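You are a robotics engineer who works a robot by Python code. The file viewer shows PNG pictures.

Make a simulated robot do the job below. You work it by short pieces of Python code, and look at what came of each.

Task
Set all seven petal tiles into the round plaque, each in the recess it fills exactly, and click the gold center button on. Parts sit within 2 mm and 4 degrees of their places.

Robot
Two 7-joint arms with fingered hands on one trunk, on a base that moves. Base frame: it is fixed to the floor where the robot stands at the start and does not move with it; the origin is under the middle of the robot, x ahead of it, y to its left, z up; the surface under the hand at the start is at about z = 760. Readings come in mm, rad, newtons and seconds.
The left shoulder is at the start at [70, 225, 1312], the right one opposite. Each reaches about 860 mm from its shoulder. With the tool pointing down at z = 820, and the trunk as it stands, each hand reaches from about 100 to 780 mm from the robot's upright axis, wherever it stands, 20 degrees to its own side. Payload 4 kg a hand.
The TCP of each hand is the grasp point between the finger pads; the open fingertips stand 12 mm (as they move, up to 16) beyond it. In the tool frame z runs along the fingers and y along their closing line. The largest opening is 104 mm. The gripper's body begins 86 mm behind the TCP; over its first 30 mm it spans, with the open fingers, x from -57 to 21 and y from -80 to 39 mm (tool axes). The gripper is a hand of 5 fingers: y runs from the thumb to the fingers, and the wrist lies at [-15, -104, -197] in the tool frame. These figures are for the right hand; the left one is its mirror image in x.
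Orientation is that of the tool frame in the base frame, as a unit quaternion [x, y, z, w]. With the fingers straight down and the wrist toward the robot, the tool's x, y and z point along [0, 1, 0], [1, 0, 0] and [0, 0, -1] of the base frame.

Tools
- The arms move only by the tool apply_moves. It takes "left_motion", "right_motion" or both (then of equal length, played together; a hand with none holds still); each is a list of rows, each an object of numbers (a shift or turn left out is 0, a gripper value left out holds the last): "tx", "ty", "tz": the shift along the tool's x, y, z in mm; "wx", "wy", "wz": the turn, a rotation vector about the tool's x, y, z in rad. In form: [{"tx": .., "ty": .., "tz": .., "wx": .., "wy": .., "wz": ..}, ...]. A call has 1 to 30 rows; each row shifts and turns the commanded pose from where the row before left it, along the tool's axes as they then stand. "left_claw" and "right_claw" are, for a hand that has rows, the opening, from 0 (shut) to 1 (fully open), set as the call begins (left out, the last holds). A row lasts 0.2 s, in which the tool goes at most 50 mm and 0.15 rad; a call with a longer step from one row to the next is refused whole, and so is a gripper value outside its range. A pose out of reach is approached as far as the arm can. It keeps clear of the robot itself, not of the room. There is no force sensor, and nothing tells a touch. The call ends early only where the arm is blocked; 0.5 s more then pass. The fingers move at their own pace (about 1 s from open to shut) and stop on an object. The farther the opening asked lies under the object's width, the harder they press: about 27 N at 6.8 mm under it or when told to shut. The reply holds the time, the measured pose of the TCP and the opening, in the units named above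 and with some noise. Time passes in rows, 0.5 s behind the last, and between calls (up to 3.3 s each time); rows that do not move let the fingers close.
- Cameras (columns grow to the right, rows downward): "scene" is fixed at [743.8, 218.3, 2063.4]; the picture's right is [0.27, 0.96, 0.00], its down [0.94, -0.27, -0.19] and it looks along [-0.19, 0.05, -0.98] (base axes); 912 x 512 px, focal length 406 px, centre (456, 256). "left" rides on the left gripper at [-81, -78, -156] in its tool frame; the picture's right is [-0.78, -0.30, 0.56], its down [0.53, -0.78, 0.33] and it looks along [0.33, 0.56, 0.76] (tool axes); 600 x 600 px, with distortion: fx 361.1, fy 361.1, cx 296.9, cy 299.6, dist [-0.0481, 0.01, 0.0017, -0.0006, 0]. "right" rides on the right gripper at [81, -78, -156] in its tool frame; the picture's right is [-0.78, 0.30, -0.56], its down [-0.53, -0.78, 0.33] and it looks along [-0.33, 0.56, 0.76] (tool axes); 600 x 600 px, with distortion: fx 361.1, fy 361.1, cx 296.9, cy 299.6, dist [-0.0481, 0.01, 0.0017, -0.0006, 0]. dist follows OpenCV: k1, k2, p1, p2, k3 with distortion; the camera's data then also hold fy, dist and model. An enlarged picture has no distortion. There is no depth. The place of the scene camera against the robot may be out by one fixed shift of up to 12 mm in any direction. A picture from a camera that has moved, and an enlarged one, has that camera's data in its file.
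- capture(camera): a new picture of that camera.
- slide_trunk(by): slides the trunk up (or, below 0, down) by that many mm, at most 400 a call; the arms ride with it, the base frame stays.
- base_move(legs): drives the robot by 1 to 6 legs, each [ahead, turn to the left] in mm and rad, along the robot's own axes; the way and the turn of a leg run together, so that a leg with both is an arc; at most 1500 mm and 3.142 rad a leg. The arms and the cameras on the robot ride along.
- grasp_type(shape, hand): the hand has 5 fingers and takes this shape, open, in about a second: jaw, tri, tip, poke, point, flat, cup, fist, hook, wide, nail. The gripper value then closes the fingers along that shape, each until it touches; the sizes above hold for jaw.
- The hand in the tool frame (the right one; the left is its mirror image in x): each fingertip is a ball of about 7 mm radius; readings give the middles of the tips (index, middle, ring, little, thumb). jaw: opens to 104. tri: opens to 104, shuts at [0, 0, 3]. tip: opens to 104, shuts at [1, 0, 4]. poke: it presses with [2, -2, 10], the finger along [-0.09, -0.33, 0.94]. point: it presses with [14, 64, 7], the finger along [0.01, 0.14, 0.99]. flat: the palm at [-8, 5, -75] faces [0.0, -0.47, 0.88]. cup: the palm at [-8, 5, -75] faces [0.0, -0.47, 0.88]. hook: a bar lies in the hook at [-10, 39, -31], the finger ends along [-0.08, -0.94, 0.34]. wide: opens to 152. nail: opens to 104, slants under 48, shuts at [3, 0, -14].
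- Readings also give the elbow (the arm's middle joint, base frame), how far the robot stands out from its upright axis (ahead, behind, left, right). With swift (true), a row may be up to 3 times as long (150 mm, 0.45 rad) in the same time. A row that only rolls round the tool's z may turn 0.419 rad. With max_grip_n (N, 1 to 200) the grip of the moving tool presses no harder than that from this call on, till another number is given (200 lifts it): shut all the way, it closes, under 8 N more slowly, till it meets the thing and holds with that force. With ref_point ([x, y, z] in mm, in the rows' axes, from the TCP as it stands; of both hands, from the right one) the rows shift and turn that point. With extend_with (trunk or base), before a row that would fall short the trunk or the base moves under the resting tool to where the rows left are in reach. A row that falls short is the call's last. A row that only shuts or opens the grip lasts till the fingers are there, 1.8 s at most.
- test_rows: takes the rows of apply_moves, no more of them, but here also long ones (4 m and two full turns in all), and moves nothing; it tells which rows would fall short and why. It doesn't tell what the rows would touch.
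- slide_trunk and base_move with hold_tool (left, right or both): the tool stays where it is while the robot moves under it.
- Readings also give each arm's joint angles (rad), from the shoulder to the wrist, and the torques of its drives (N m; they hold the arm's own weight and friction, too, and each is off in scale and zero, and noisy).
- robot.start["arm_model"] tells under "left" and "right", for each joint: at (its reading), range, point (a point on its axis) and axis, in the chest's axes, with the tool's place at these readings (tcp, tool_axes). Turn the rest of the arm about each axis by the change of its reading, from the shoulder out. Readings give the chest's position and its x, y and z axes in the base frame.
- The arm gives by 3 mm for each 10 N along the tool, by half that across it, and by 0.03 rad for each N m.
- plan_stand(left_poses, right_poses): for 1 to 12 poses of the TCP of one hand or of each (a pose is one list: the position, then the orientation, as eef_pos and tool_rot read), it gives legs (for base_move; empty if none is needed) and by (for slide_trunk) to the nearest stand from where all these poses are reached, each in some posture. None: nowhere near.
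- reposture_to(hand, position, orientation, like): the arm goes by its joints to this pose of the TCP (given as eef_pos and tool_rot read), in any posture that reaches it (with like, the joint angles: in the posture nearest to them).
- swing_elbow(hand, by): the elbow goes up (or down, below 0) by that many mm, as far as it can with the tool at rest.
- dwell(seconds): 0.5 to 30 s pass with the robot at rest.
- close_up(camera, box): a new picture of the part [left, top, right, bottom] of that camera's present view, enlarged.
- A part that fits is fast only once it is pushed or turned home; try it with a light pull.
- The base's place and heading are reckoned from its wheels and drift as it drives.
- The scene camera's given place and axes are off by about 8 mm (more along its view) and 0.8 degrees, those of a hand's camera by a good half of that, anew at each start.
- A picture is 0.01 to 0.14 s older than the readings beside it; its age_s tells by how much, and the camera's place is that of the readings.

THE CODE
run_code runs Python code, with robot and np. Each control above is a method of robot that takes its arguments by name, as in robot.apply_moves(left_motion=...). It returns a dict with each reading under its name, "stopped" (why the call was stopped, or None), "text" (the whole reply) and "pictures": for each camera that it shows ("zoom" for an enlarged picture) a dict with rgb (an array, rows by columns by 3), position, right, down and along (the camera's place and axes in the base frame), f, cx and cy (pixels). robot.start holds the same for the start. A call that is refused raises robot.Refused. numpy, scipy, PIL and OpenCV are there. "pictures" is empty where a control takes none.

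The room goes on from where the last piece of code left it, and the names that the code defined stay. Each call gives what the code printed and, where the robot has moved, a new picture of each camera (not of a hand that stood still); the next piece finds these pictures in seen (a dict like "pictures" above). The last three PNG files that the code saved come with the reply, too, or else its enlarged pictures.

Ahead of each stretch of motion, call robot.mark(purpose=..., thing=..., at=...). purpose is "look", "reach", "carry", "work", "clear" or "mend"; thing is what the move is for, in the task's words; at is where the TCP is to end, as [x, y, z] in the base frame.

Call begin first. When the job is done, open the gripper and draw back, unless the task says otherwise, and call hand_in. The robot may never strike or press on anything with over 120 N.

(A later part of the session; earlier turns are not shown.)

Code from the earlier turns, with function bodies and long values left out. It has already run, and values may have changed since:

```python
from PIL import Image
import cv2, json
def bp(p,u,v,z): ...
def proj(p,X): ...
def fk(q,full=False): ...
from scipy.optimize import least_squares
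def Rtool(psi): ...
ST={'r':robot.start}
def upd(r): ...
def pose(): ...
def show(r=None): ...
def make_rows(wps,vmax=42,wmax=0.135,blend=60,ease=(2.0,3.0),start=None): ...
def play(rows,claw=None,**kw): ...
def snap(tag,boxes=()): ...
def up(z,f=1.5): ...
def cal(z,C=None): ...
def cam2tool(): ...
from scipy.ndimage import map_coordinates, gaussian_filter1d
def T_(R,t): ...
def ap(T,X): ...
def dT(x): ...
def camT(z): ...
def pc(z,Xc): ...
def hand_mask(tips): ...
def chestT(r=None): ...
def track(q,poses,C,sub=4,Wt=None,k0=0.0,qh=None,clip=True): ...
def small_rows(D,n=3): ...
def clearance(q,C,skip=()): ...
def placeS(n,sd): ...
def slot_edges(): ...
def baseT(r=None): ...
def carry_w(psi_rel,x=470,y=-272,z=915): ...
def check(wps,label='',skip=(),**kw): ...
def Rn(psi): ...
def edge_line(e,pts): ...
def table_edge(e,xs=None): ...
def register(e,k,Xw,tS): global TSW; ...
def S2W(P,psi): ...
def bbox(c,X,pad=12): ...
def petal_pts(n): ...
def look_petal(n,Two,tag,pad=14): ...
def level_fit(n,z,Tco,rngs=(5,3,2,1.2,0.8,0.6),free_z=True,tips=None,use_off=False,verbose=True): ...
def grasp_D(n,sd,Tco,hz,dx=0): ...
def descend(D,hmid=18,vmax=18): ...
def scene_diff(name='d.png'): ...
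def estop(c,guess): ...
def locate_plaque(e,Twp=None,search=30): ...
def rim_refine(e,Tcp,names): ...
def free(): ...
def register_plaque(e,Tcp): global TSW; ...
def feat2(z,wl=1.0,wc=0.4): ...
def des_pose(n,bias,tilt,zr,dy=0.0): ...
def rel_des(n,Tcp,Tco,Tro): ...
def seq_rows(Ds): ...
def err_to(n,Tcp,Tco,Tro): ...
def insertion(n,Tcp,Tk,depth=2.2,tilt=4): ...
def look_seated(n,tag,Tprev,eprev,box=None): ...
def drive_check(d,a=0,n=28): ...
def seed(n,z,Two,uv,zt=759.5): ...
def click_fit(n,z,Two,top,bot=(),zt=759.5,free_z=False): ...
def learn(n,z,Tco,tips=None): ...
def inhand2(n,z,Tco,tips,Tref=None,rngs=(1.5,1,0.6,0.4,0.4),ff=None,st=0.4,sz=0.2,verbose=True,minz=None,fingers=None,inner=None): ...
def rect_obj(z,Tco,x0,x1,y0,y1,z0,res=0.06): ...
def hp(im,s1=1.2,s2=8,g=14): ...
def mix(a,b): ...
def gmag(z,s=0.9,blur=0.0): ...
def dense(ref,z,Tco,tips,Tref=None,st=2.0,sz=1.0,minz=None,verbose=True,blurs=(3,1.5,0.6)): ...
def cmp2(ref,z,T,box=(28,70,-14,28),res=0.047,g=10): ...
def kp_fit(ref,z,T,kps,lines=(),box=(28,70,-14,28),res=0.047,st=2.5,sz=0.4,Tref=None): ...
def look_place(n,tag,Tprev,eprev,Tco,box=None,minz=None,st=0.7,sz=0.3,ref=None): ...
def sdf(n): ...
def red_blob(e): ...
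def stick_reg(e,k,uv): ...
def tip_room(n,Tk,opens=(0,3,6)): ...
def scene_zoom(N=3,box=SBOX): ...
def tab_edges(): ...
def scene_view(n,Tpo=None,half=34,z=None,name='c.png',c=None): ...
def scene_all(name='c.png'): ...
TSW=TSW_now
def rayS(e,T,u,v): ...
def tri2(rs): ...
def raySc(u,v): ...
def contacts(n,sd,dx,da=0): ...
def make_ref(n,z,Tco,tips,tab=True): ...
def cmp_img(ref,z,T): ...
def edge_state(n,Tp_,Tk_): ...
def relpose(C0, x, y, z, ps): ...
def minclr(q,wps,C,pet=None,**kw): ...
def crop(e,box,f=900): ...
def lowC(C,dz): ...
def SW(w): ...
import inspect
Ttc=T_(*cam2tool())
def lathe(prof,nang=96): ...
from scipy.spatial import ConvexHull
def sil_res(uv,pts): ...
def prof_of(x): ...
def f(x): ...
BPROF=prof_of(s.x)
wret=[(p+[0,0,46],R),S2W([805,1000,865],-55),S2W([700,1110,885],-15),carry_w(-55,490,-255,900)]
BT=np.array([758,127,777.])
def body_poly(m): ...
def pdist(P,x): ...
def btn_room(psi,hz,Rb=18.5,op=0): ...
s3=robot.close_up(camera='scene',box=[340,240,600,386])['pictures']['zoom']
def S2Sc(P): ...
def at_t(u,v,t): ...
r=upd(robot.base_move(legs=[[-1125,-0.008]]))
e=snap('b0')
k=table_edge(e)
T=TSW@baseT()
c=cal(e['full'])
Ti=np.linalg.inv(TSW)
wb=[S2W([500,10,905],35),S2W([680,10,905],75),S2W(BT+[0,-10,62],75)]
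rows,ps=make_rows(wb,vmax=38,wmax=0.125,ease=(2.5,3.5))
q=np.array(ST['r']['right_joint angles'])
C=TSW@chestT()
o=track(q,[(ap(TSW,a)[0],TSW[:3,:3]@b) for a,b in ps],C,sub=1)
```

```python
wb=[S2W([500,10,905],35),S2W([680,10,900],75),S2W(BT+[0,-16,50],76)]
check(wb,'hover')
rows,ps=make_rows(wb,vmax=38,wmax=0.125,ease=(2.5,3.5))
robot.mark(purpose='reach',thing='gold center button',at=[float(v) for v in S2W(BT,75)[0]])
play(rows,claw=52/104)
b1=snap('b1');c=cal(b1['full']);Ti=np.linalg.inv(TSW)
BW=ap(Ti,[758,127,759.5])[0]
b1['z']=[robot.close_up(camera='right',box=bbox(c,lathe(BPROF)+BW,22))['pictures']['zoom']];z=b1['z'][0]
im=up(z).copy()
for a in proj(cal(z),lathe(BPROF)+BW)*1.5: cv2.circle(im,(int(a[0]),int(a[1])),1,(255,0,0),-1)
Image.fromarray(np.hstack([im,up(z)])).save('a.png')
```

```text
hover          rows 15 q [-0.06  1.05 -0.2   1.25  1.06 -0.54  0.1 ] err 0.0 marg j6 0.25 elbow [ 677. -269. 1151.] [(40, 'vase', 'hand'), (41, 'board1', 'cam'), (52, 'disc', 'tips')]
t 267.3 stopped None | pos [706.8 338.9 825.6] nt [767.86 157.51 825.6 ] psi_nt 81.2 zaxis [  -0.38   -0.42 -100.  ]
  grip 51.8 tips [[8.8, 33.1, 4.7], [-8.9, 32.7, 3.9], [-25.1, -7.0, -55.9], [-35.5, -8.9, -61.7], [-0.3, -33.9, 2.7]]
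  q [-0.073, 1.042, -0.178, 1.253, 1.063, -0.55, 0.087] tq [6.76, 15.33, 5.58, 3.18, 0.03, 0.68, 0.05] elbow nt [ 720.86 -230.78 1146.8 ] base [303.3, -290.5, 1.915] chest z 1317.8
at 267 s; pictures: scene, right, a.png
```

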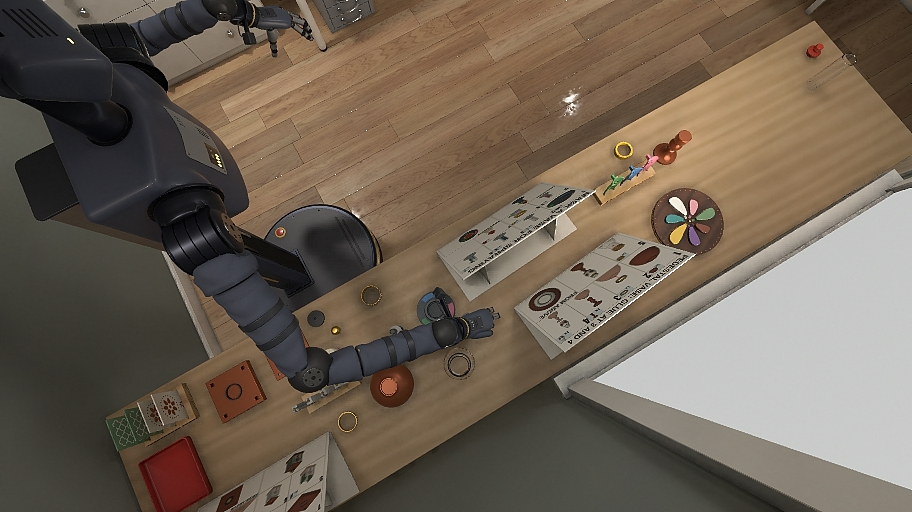

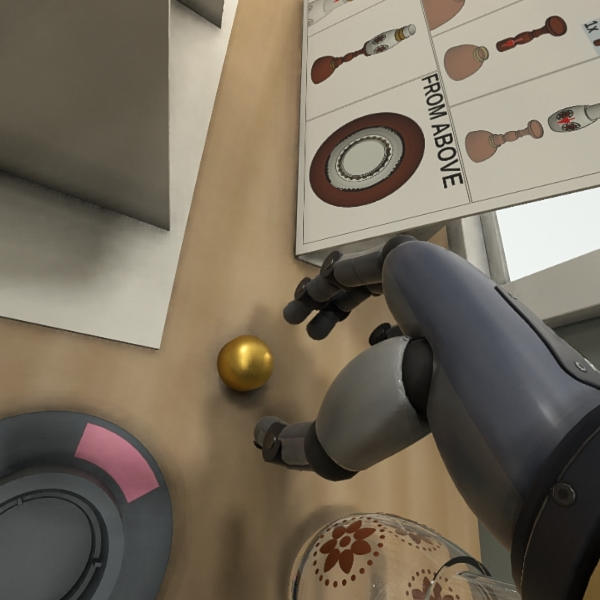

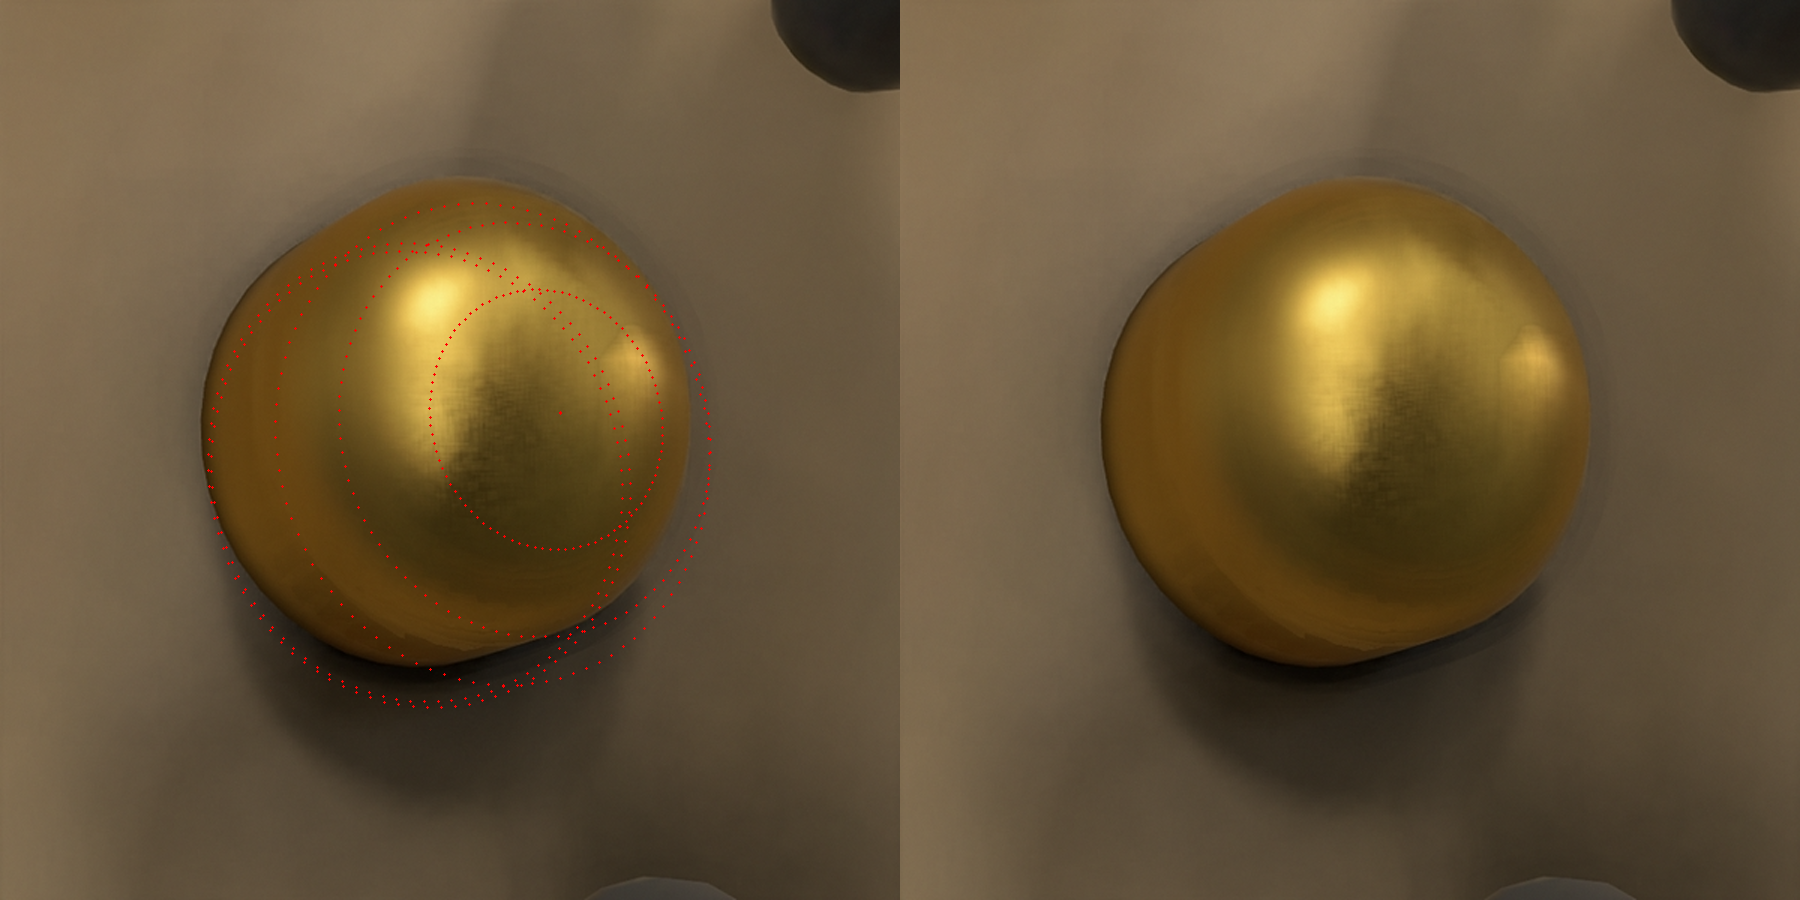

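```python
from scipy.ndimage import gaussian_filter
def gold_feat(z,blur=0.8):
    a=z['rgb'].astype(float);return gaussian_filter(np.log((a[...,0]+6)/(a[...,2]+6)),blur)
def bprof(Rb,h1=None):
    k=Rb/18.5;return [(Rb-0.4,0),(Rb,0.4),(Rb,h1 or 13.37*k),(15.68*k,18.29*k),(9.78*k,21.1*k),(0.01,22.3*k)]
def hull_pts(z,T,prof,n=200):
    uv=pc(z,ap(T,lathe(prof,128)));H=ConvexHull(uv);V=uv[H.vertices];V=np.vstack([V,V[:1]]);L=np.r_[0,np.cumsum(np.linalg.norm(np.diff(V,axis=0),axis=1))]
    s_=np.linspace(0,L[-1],n,endpoint=False);P=np.c_[np.interp(s_,L,V[:,0]),np.interp(s_,L,V[:,1])]
    t=np.roll(P,-1,0)-np.roll(P,1,0);t/=np.linalg.norm(t,axis=1)[:,None];N=np.c_[t[:,1],-t[:,0]]
    if ((P-P.mean(0))*N).sum(1).mean()<0: N=-N
    return P,N
def btn_edges(z,T,prof,rng_mm,mask=None,F=None,signed=True):
    F=gold_feat(z) if F is None else F;P,N=hull_pts(z,T,prof);pxmm=z['f']/T[2,3];s_=np.arange(-rng_mm*pxmm,rng_mm*pxmm+.01,0.25)
    X=P[:,None]+s_[None,:,None]*N[:,None];L=map_coordinates(F,[X[...,1],X[...,0]],order=1,mode='nearest')
    g=-gaussian_filter1d(L,4,axis=1,order=1)
    if not signed: g=np.abs(g)
    gw=g*np.exp(-0.5*(s_/(1.2*rng_mm*pxmm))**2);i=gw.argmax(1);Q=P+s_[i][:,None]*N;st=g[np.arange(len(i)),i]
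    ok=(st>0.25*np.median(st))&(i>1)&(i<len(s_)-2)&(Q>3).all(1)&(Q<z['rgb'].shape[0]-3).all(1)
    if mask is not None: ok&=mask(Q)
    return Q,ok
def btn_fit(z,T,Rb=18.0,h1=None,free=(3,4),fitR=False,rngs=(4,2,1,0.6),mask=None,prior=None,verbose=True,F=None,signed=True):
    """T: button in the camera's frame; free: dofs of dT (0-2 turns, 3-5 shifts)"""
    free=list(free);h1=h1 or 13.37*Rb/18.5;T0=T.copy()
    for rg in rngs:
        Q,ok=btn_edges(z,T,bprof(Rb,h1),rg,mask,F,signed)
        def un(x):
            y=np.zeros(6);y[free]=x[:len(free)];y[:3]*=0.02;Tp=T_(np.eye(3),[0,0,12]);return T@Tp@dT(y)@np.linalg.inv(Tp),(Rb+x[-2] if fitR else Rb),(h1+x[-1] if fitR else h1)
        def f(x):
            Tx,R_,h_=un(x);res=sil_res(pc(z,ap(Tx,lathe(bprof(R_,h_),128))),Q[ok])*T[2,3]/z['f']
            return np.r_[res,prior(Tx)] if prior else res
        s_=least_squares(f,np.zeros(len(free)+2*fitR),loss='soft_l1',f_scale=0.1,diff_step=None);T,Rb,h1=un(s_.x)
    res=s_.fun[:ok.sum()]
    if verbose: print('button R',round(Rb,2),'h1',round(h1,2),'in tool',ap(Ttc@T,[0,0,0])[0],'axis',(Ttc@T)[:3,2]*100,'med',np.median(np.abs(res)).round(3),'p90',np.percentile(np.abs(res),90).round(2),'n',ok.sum())
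    im=up(z).copy()
    for a in hull_pts(z,T,bprof(Rb,h1))[0]*1.5+.25: cv2.circle(im,(int(a[0]*16),int(a[1]*16)),16,(255,0,0),-1,cv2.LINE_AA,4)
    for a in Q[ok]*1.5+.25: cv2.circle(im,(int(a[0]*16),int(a[1]*16)),14,(0,255,0),-1,cv2.LINE_AA,4)
    return T,Rb,h1,im
Tcb=np.linalg.inv(camT(cal(z)))@T_(np.eye(3),BW)
Tcb,Rb,h1,im=btn_fit(z,Tcb,18.3,fitR=True,rngs=(4,3,1.5,0.8,0.5))
W=camT(cal(z))@Tcb;print(W[:3,3],ap(TSW,W[:3,3]))
Image.fromarray(np.hstack([im,np.uint8(np.clip(cv2.resize(gold_feat(z),None,fx=1.5,fy=1.5)*140,0,255))[...,None].repeat(3,2)])).save('a.png')
```

```text
button R 18.03 h1 12.26 in tool [ 4.79 15.53 67.05] axis [   0.25   -0.49 -100.  ] med 0.04 p90 0.1 n 200
[700.06 355.04 759.5 ] [[756.4  129.37 759.5 ]]
at 267 s; pictures: a.png
```

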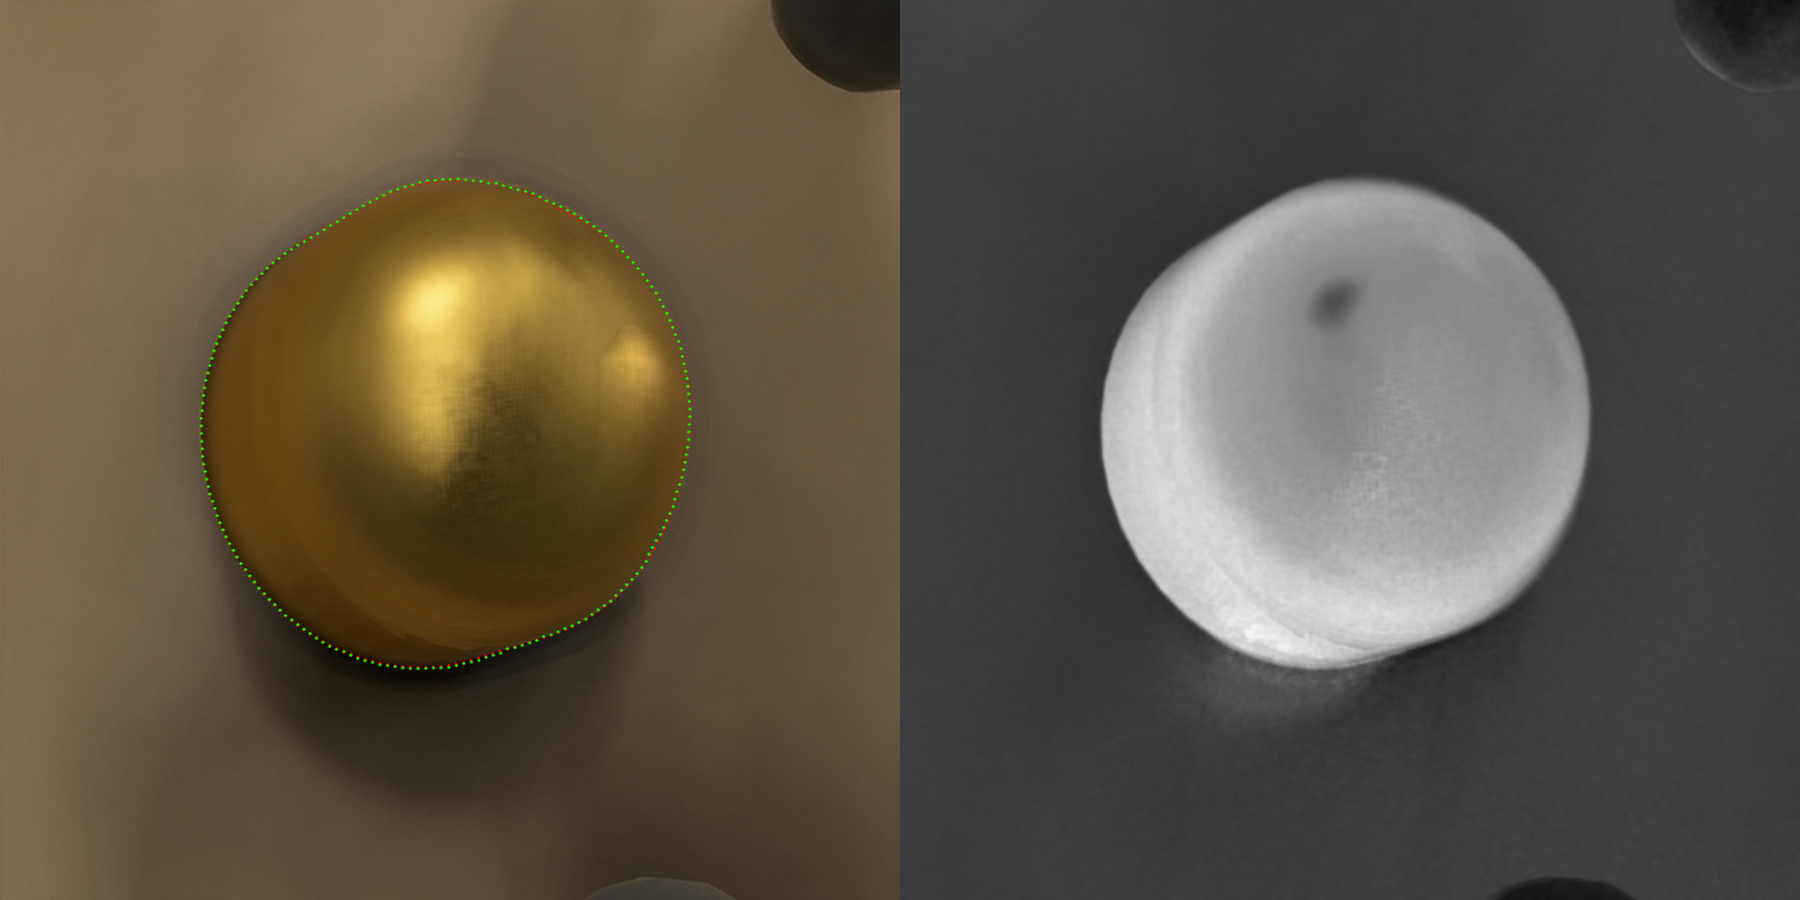

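```python
Wb=camT(cal(z))@Tcb
p,R=pose();psw=np.arctan2(R[1,1],R[0,1])-np.radians(1)
Rg=Rtool(psw);pg=Wb[:3,3]+[0,0,16]-Rg@np.array([0,0.9,0])
check([(pg+[0,0,20],Rg),(pg,Rg)],'grasp',blend=12)
rows,ps=make_rows([(pg+[0,0,22],Rg),(pg,Rg)],vmax=16,blend=12,ease=(1.2,2.2))
robot.mark(purpose='reach',thing='gold center button',at=[float(v) for v in pg])
play(rows)
BB=[[235,300,365,430]]
b2=snap('b2',BB);z=b2['z'][0];tips=ST['r']['right_fingertips']
Tcb2=np.linalg.inv(camT(cal(z)))@Wb
def hmask(z,tips):
    hm=hand_mask(tips);return lambda Q:hm(np.c_[(Q[:,0]-z['cx'])/z['f'],(Q[:,1]-z['cy'])/z['f']])
Tcb2,_,h1b,im=btn_fit(z,Tcb2,18.0,h1,free=(3,4,5),mask=hmask(z,tips))
print((camT(cal(z))@Tcb2)[:3,3])
Image.fromarray(np.hstack([im,up(z)])).save('a.png')
```

```text
grasp          rows  4 q [ 0.09  0.9  -0.26  1.03  1.06 -0.49 -0.05] err 0.0 marg j4 1.00 elbow [ 648. -237. 1112.] [(32, 'board1', 'cam'), (40, 'vase', 'wrist'), (43, 'disc', 'hand')]
t 268.8 stopped None | pos [701.2 355.8 778.4] nt [766.52 175.26 778.4 ] psi_nt 80.2 zaxis [   0.4     0.01 -100.  ]
  grip 51.8 tips [[8.8, 33.1, 4.7], [-8.9, 32.7, 3.9], [-25.1, -7.0, -55.9], [-35.5, -8.9, -61.7], [-0.3, -33.9, 2.7]]
  q [0.098, 0.904, -0.265, 1.03, 1.056, -0.497, -0.051] tq [8.01, 14.05, 4.33, 2.7, -0.07, 0.69, 0.12] elbow nt [ 691.34 -200.83 1113.3 ] base [303.3, -290.5, 1.915] chest z 1317.8
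button R 18.0 h1 12.26 in tool [ 1.1  -3.32 18.  ] axis [  -0.69    0.16 -100.  ] med 0.056 p90 0.19 n 200
[700.6  356.01 760.98]
at 269 s; pictures: scene, right, a.png
```

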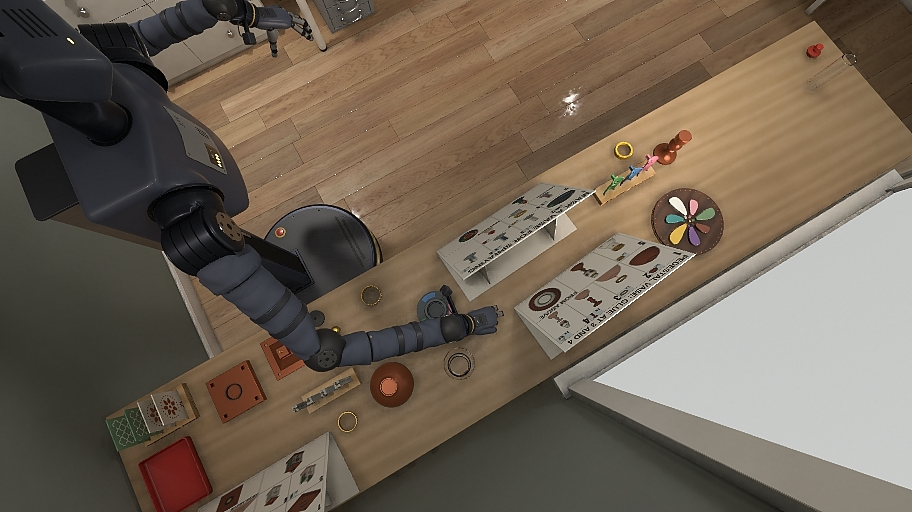

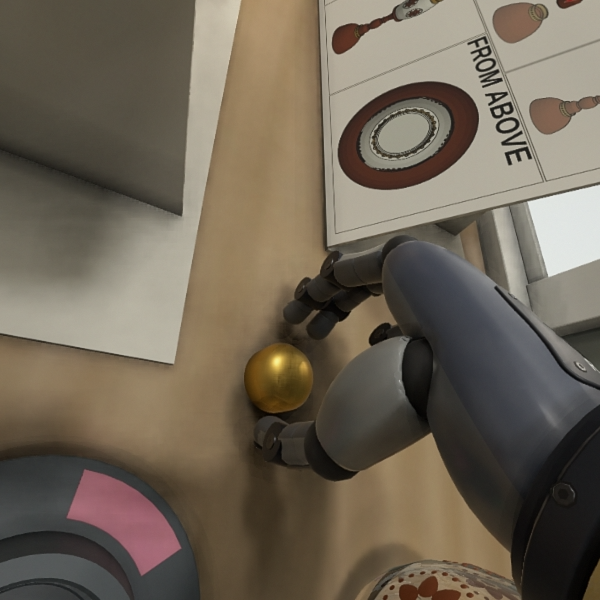

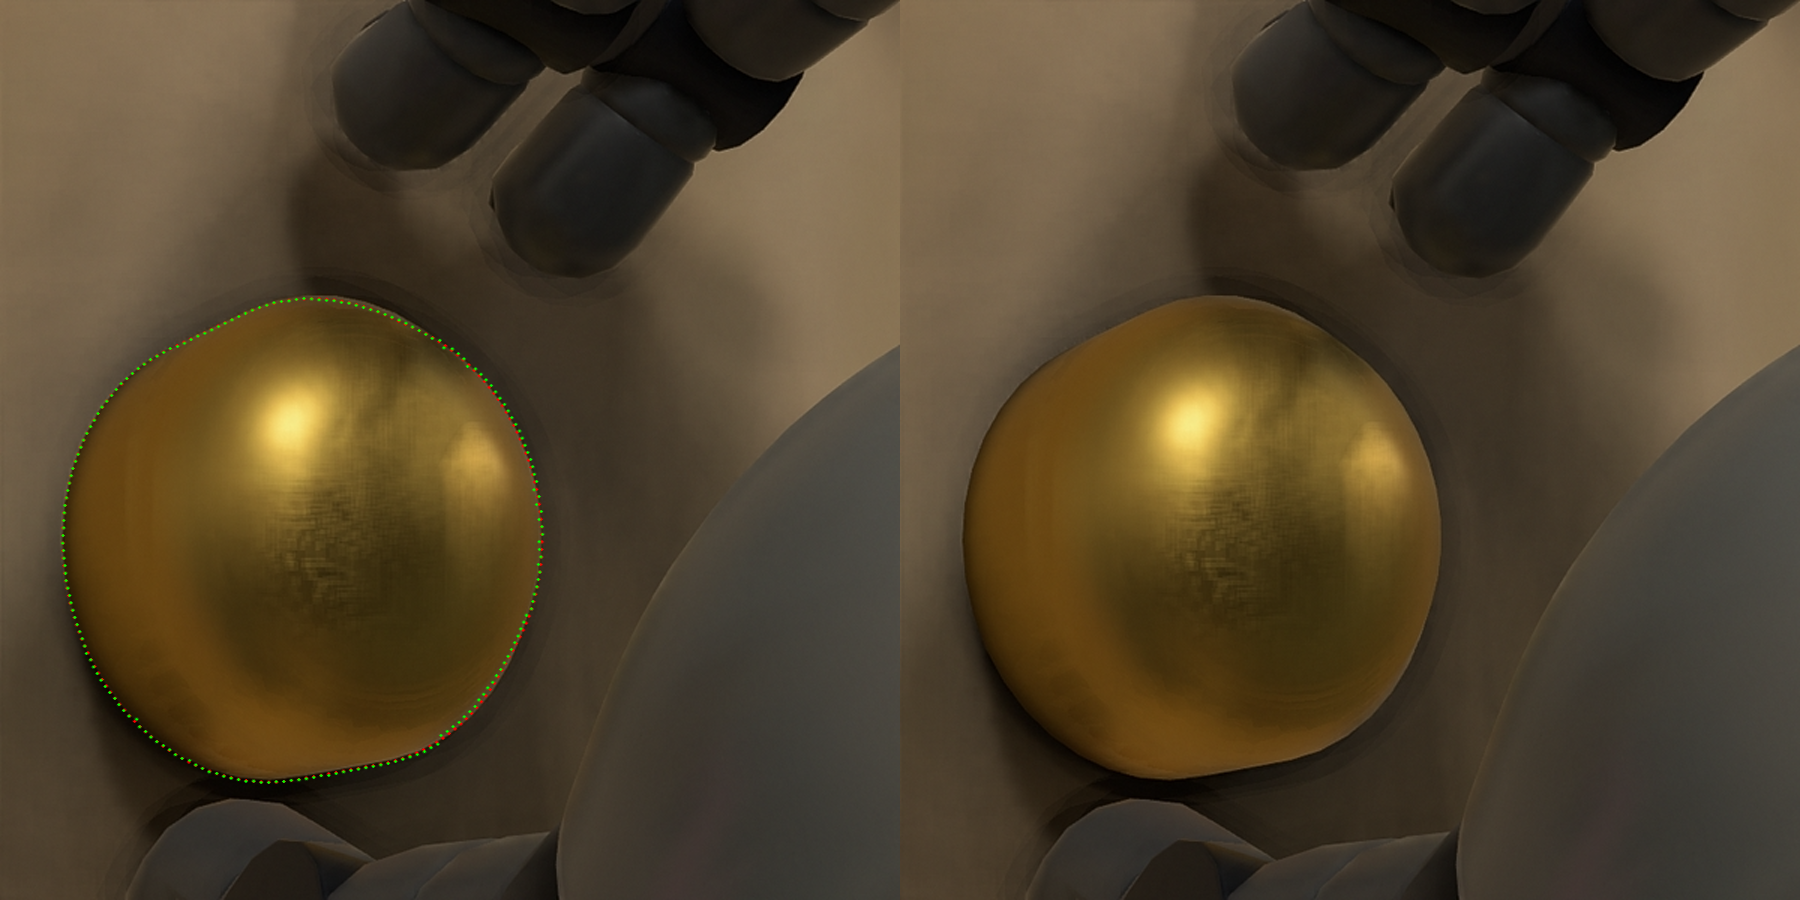

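```python
def btn_edges(z,T,prof,rng_mm,mask=None,F=None,signed=True):
    P,N=hull_pts(z,T,prof);pxmm=z['f']/T[2,3];s_=np.arange(-rng_mm*pxmm,rng_mm*pxmm+.01,0.25)
    X=P[:,None]+s_[None,:,None]*N[:,None]
    if rng_mm>0.7:
        L=map_coordinates(gold_feat(z),[X[...,1],X[...,0]],order=1,mode='nearest');g=-gaussian_filter1d(L,4,axis=1,order=1)
    else:
        A=np.sqrt(z['rgb'].astype(float)+2);g=0
        for ch in range(3):
            L=map_coordinates(gaussian_filter(A[...,ch],0.6),[X[...,1],X[...,0]],order=1,mode='nearest');g=g+gaussian_filter1d(L,2.5,axis=1,order=1)**2
        g=np.sqrt(g)
    gw=g*np.exp(-0.5*(s_/(1.2*rng_mm*pxmm))**2);i=gw.argmax(1);Q=P+s_[i][:,None]*N;st=g[np.arange(len(i)),i]
    ok=(st>0.25*np.median(st))&(i>1)&(i<len(s_)-2)&(Q>3).all(1)&(Q<z['rgb'].shape[0]-3).all(1)
    if mask is not None: ok&=mask(Q)
    return Q,ok
# joint look at the two views with the sharp (luminance) edges
Ta,Ra,ha,im1=btn_fit(b1['z'][0],Tcb,18.0,12.6,fitR=True,rngs=(1,0.6,0.5,0.4))
Tb,_,_,im2=btn_fit(z,Tcb2,Ra,ha,free=(3,4,5),rngs=(1,0.6,0.5,0.4),mask=hmask(z,tips))
Tb2,Rb2,hb2,im2=btn_fit(z,Tb,Ra,ha,fitR=True,rngs=(0.5,0.4),mask=hmask(z,tips))
print((camT(cal(z))@Tb)[:3,3], camT(cal(z))@np.linalg.inv(Ttc))
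Image.fromarray(np.hstack([im1,im2])).save('a.png')
```

```text
button R 18.03 h1 12.43 in tool [ 4.83 15.56 67.05] axis [   0.25   -0.49 -100.  ] med 0.023 p90 0.08 n 200
button R 18.03 h1 12.43 in tool [ 1.   -3.07 18.33] axis [  -0.69    0.16 -100.  ] med 0.036 p90 0.18 n 200
button R 17.99 h1 13.13 in tool [ 1.02 -3.09 18.33] axis [  -0.69    0.16 -100.  ] med 0.015 p90 0.05 n 200
[700.68 356.27 760.66] [[ -1.    -0.08   0.01 701.31]
 [ -0.08   1.     0.   359.37]
 [ -0.01   0.    -1.   778.99]
 [  0.     0.     0.     1.  ]]
at 269 s; pictures: a.png
```

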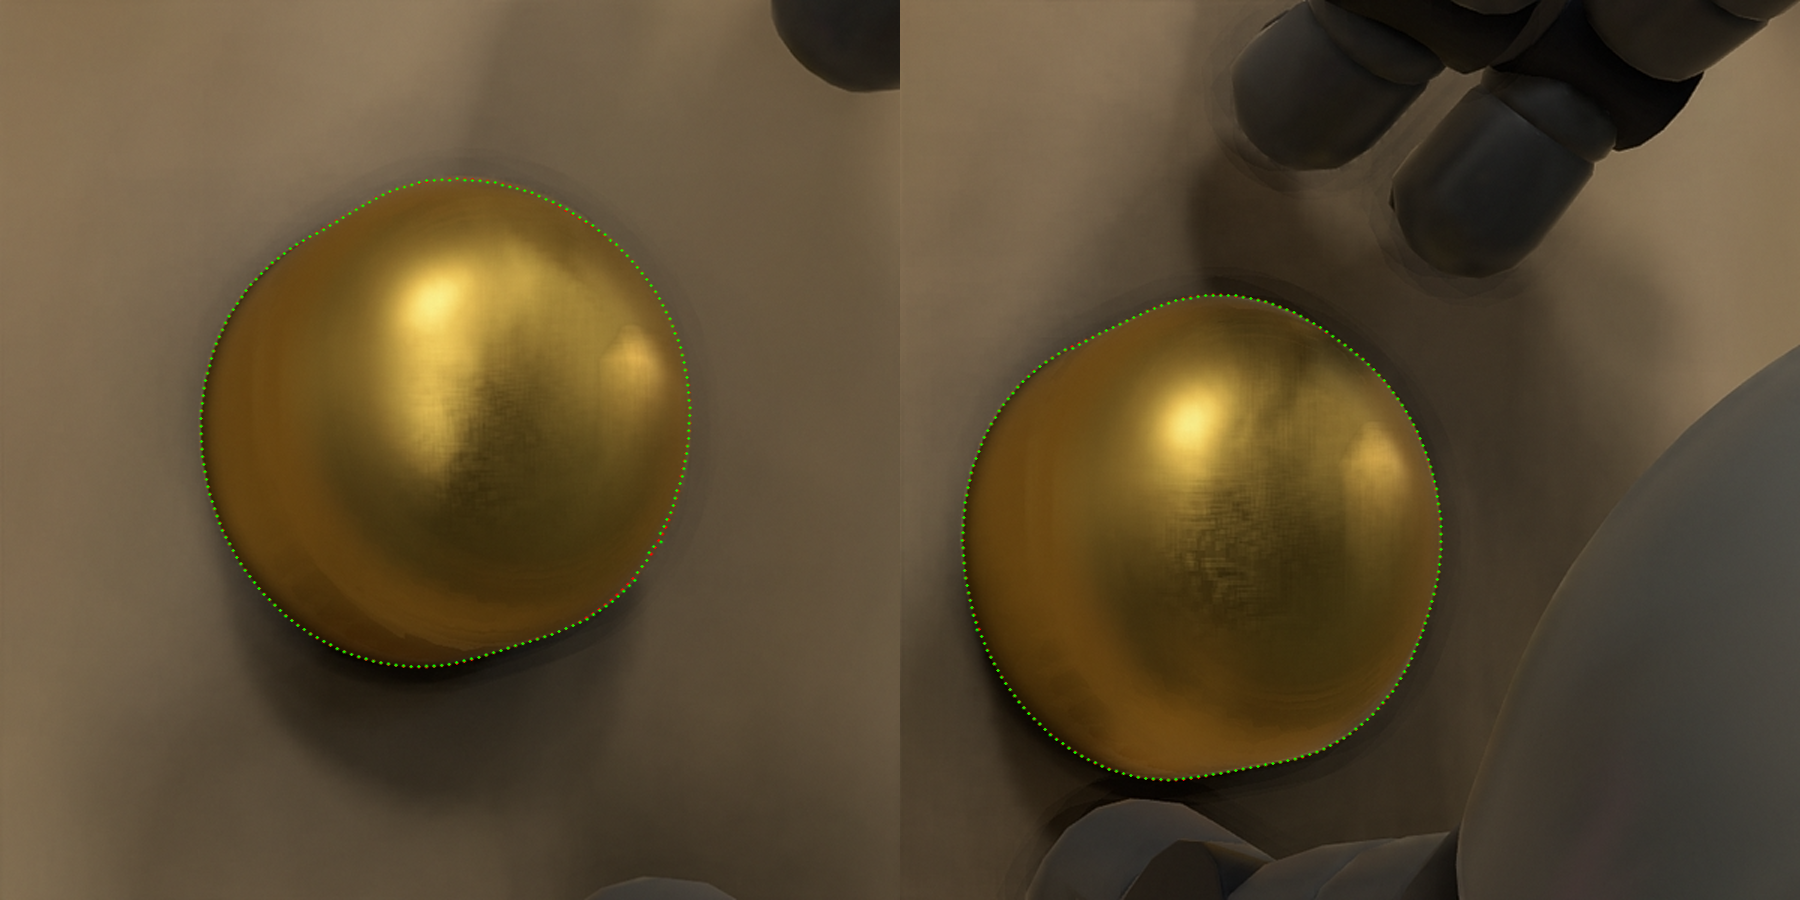

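```python
for i in range(3):
    rr=robot.capture(camera='right');cc=rr['pictures']['right']
    print((camT(cal(cc))@np.linalg.inv(Ttc))[:3,3],{k_:v for k_,v in rr.items() if k_ in('t','right_eef_pos','right_joint angles','right_joint torques')})
print(rr['text'][:600])
print(pg, (camT(cal(b1['z'][0]))@np.linalg.inv(Ttc))[:3,3], b1['r']['right_eef_pos'], wb[-1][0])
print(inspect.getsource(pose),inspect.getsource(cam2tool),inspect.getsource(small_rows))
```

```text
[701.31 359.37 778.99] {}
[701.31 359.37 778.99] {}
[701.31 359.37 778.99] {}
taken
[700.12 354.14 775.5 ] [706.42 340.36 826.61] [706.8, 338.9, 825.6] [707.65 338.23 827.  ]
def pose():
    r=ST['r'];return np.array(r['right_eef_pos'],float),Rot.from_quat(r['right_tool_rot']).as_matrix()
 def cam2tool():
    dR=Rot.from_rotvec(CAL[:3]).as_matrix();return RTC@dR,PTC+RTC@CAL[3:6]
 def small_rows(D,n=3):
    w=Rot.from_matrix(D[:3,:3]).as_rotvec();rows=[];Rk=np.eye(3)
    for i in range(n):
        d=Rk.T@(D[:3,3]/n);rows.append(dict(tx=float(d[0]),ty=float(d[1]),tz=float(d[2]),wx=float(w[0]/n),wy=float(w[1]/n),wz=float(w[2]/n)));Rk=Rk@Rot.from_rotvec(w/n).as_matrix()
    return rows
at 269 s; pictures: none, as the robot has not moved
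```

```python
s4=robot.close_up(camera='scene',box=[340,240,600,386])['pictures']['zoom']
d=np.abs(s4['rgb'].astype(int)-s3['rgb']).max(2)
Image.fromarray(np.vstack([s4['rgb'],np.uint8(np.clip(d*4,0,255))[...,None].repeat(3,2)])).resize((1368,1536),Image.BICUBIC).save('c.png')
s5=robot.close_up(camera='scene',box=[400,275,530,385])['pictures']['zoom'];Image.fromarray(up(s5,1.8)).save('b.png')
q=np.array(ST['r']['right_joint angles']);print((chestT()@fk(q))[:3,3],clearance(q,TSW@chestT())[:5])
print(ST['r']['text'][:900])
```

```text
[700.45 357.93 778.46] [(36, 'board1', 'cam'), (42, 'vase', 'wrist'), (47, 'disc', 'hand'), (66, 'board2', 'hand'), (106, 'glue', 'fore')]
t: 268.8
left_eef_pos: [-186.2, -55.0, 969.4]
left_tool_rot: [-0.17, 0.985, -0.001, 0.0]
left_grip_width: 103.7
left_shape: jaw
left_fingertips: [[-6.4, 58.5, 3.2], [11.4, 58.6, 4.0], [27.7, 60.5, 0.0], [43.4, 56.2, -19.1], [-0.5, -59.2, 1.9]]
left_joint angles: [-0.471, 0.808, 0.339, 2.255, 0.703, -1.176, 0.307]
left_joint torques: [3.18, 7.25, 3.51, 3.09, -0.14, 0.81, -0.06]
left_elbow: [-133.1, -463.4, 1109.9]
right_eef_pos: [701.2, 355.8, 778.4]
right_tool_rot: [-0.037, 0.999, 0.0, 0.002]
right_grip_width: 51.8
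right_shape: tri
right_fingertips: [[8.8, 33.1, 4.7], [-8.9, 32.7, 3.9], [-25.1, -7.0, -55.9], [-35.5, -8.9, -61.7], [-0.3, -33.9, 2.7]]
right_joint angles: [0.098, 0.904, -0.265, 1.03, 1.056, -0.497, -0.051]
right_joint torques: [8.01, 14.05, 4.33, 2.7, -0.07, 0.69, 0.12]
right_elbow: [719.4, -27.3, 1113.3]
right joints allow a turn about the tool's z of: [0.0, 0.0]
trunk tra
at 269 s; pictures: c.png, b.png
```

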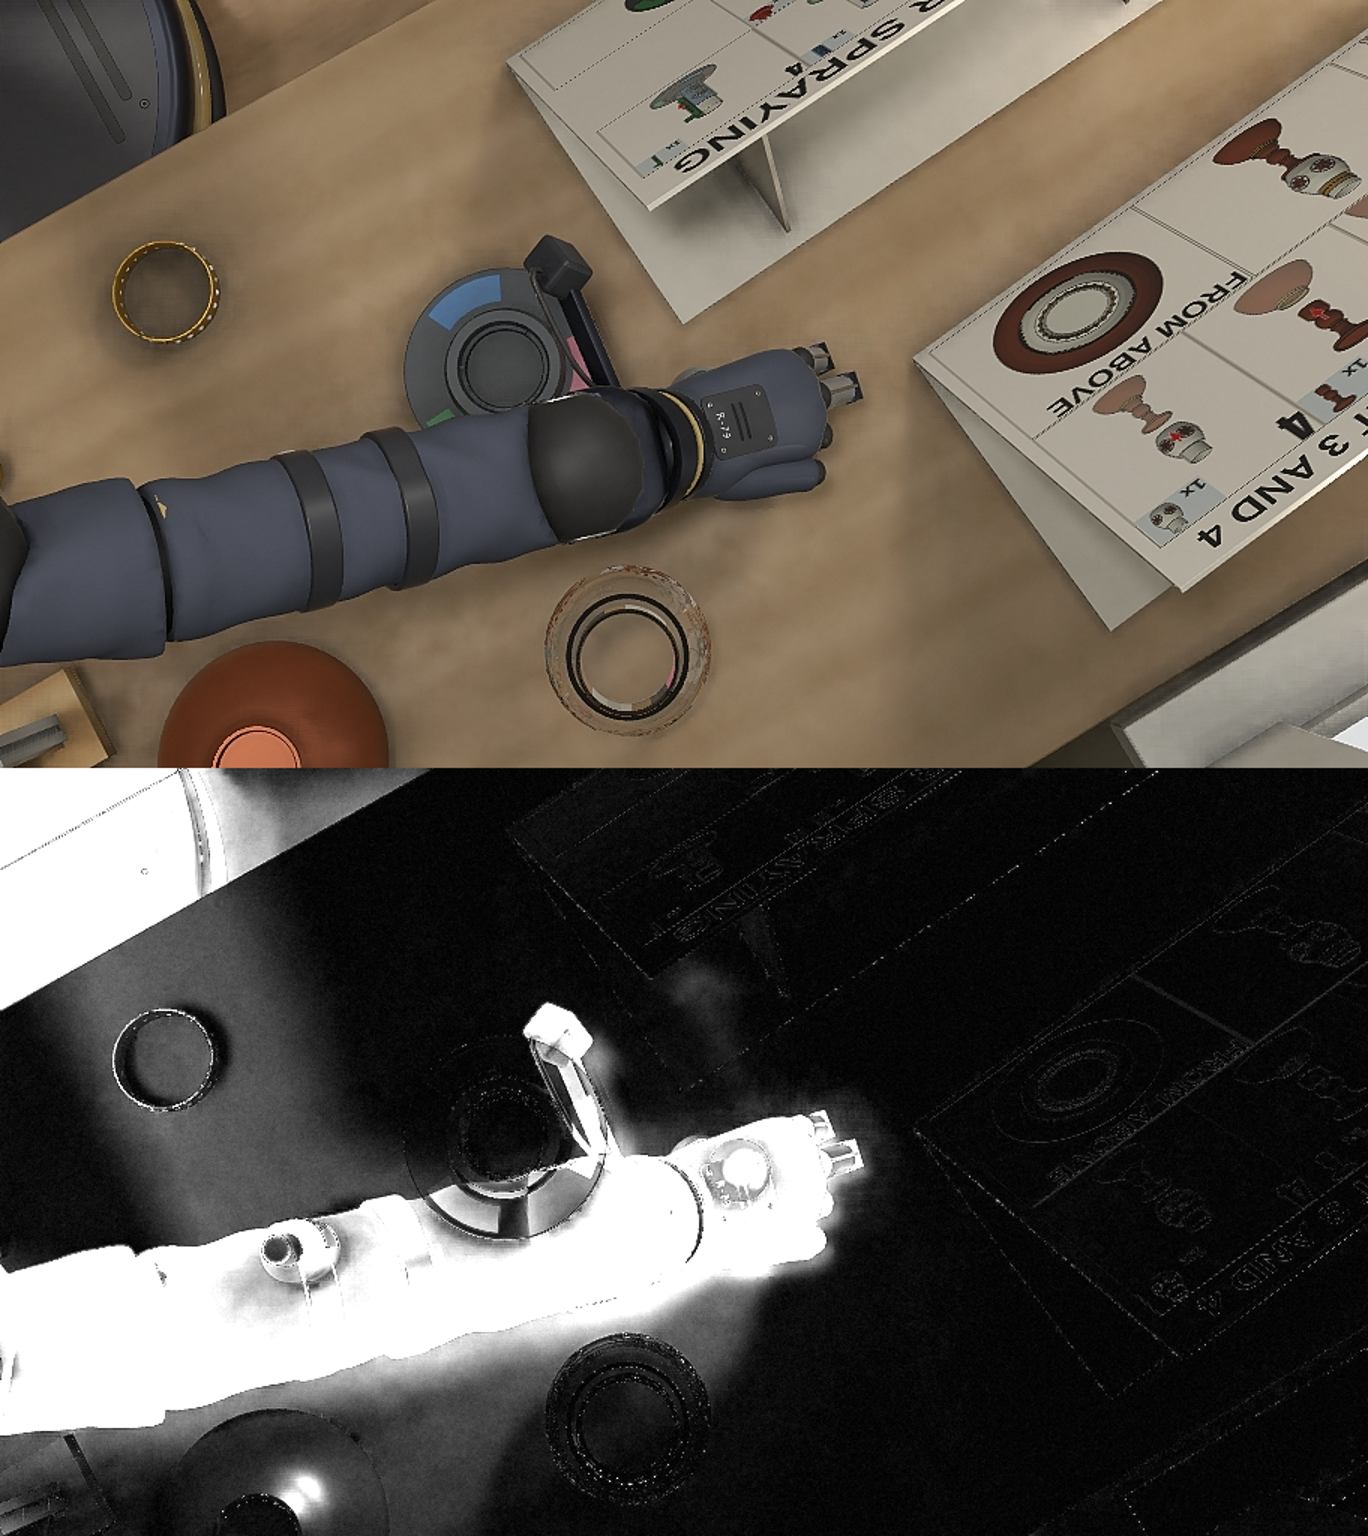

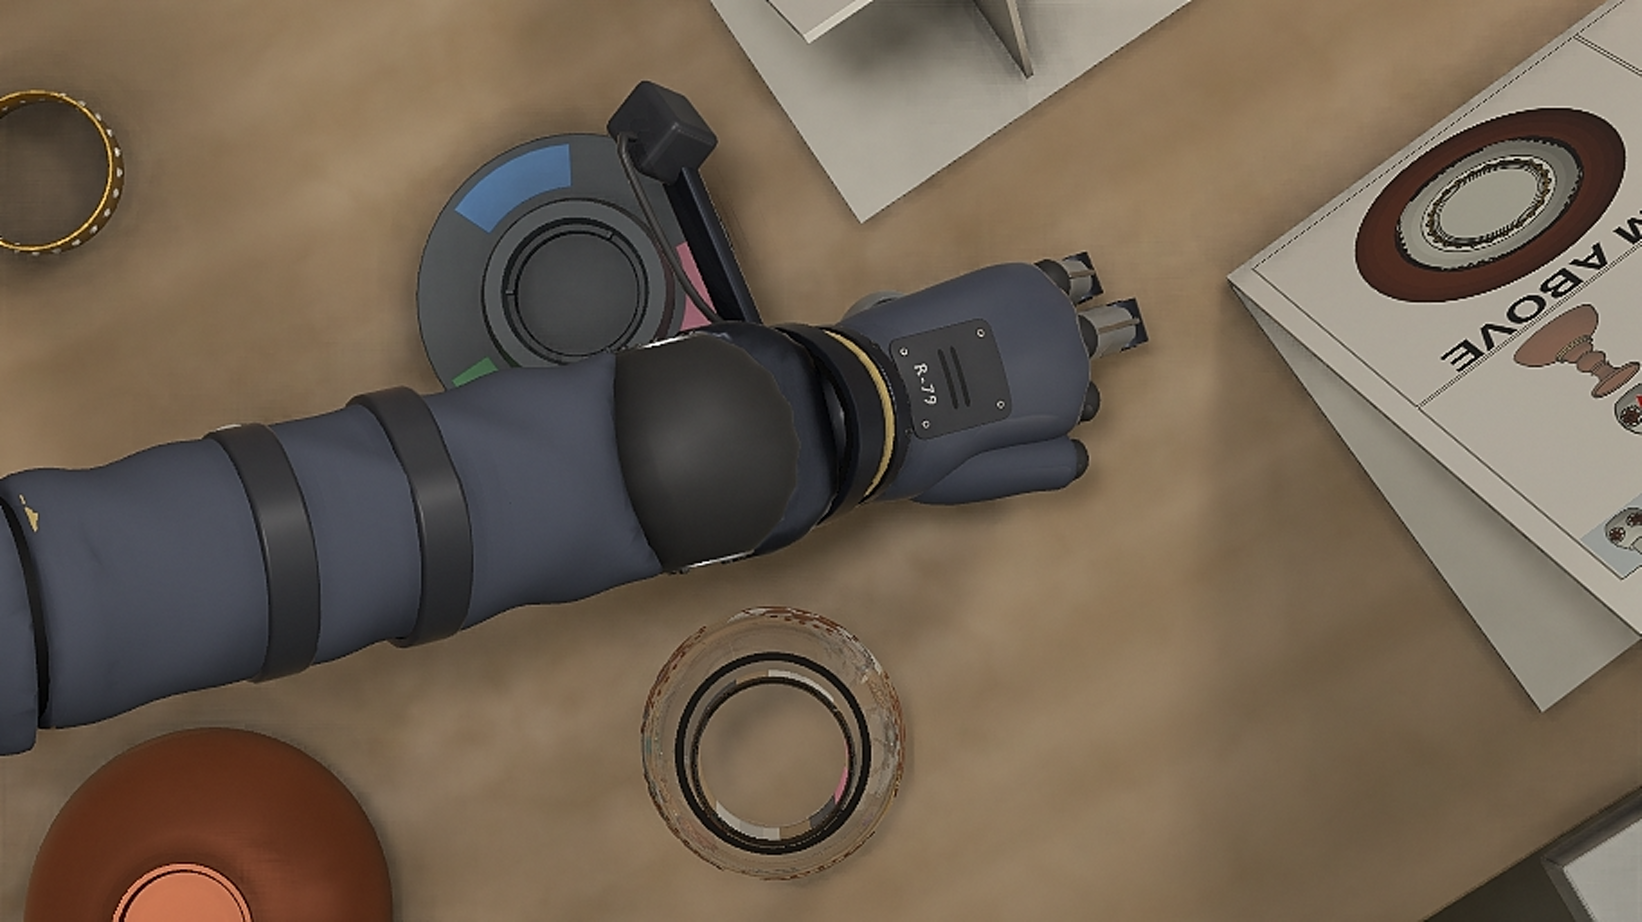

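```python
RB,H1=18.0,13.1
X=ap(Ttc@Tb2,[0,0,0])[0];d=X-[0,0.7,15.8];print(d)
D=T_(np.eye(3),d)
play(small_rows(D,1))
b3_=snap('b3',BB);z=b3_['z'][0];tips=ST['r']['right_fingertips']
Tb3=np.linalg.inv(Ttc)@np.linalg.inv(D)@Ttc@Tb2
Tb3,_,_,im=btn_fit(z,Tb3,RB,H1,free=(3,4,5),rngs=(3,1.5,0.6,0.4),mask=hmask(z,tips))
Image.fromarray(np.hstack([im,up(z)])).save('a.png')
```

```text
[ 1.02 -3.79  2.53]
t 269.5 stopped None | pos [700.7 351.8 775.7] nt [765.07 171.5  775.7 ] psi_nt 80.3 zaxis [   0.78    0.43 -100.  ]
  grip 51.8 tips [[8.8, 33.1, 4.7], [-8.9, 32.7, 3.9], [-25.1, -7.0, -55.9], [-35.5, -8.9, -61.7], [-0.3, -33.9, 2.7]]
  q [0.08, 0.904, -0.26, 1.044, 1.044, -0.492, -0.035] tq [8.37, 13.62, 4.58, 2.76, 0.05, 0.69, 0.03] elbow nt [ 691.41 -203.43 1110.4 ] base [303.3, -290.5, 1.915] chest z 1317.8
button R 18.0 h1 13.1 in tool [ 0.31  1.08 16.22] axis [  -0.69    0.16 -100.  ] med 0.024 p90 0.06 n 200
at 269 s; pictures: scene, right, a.png
```

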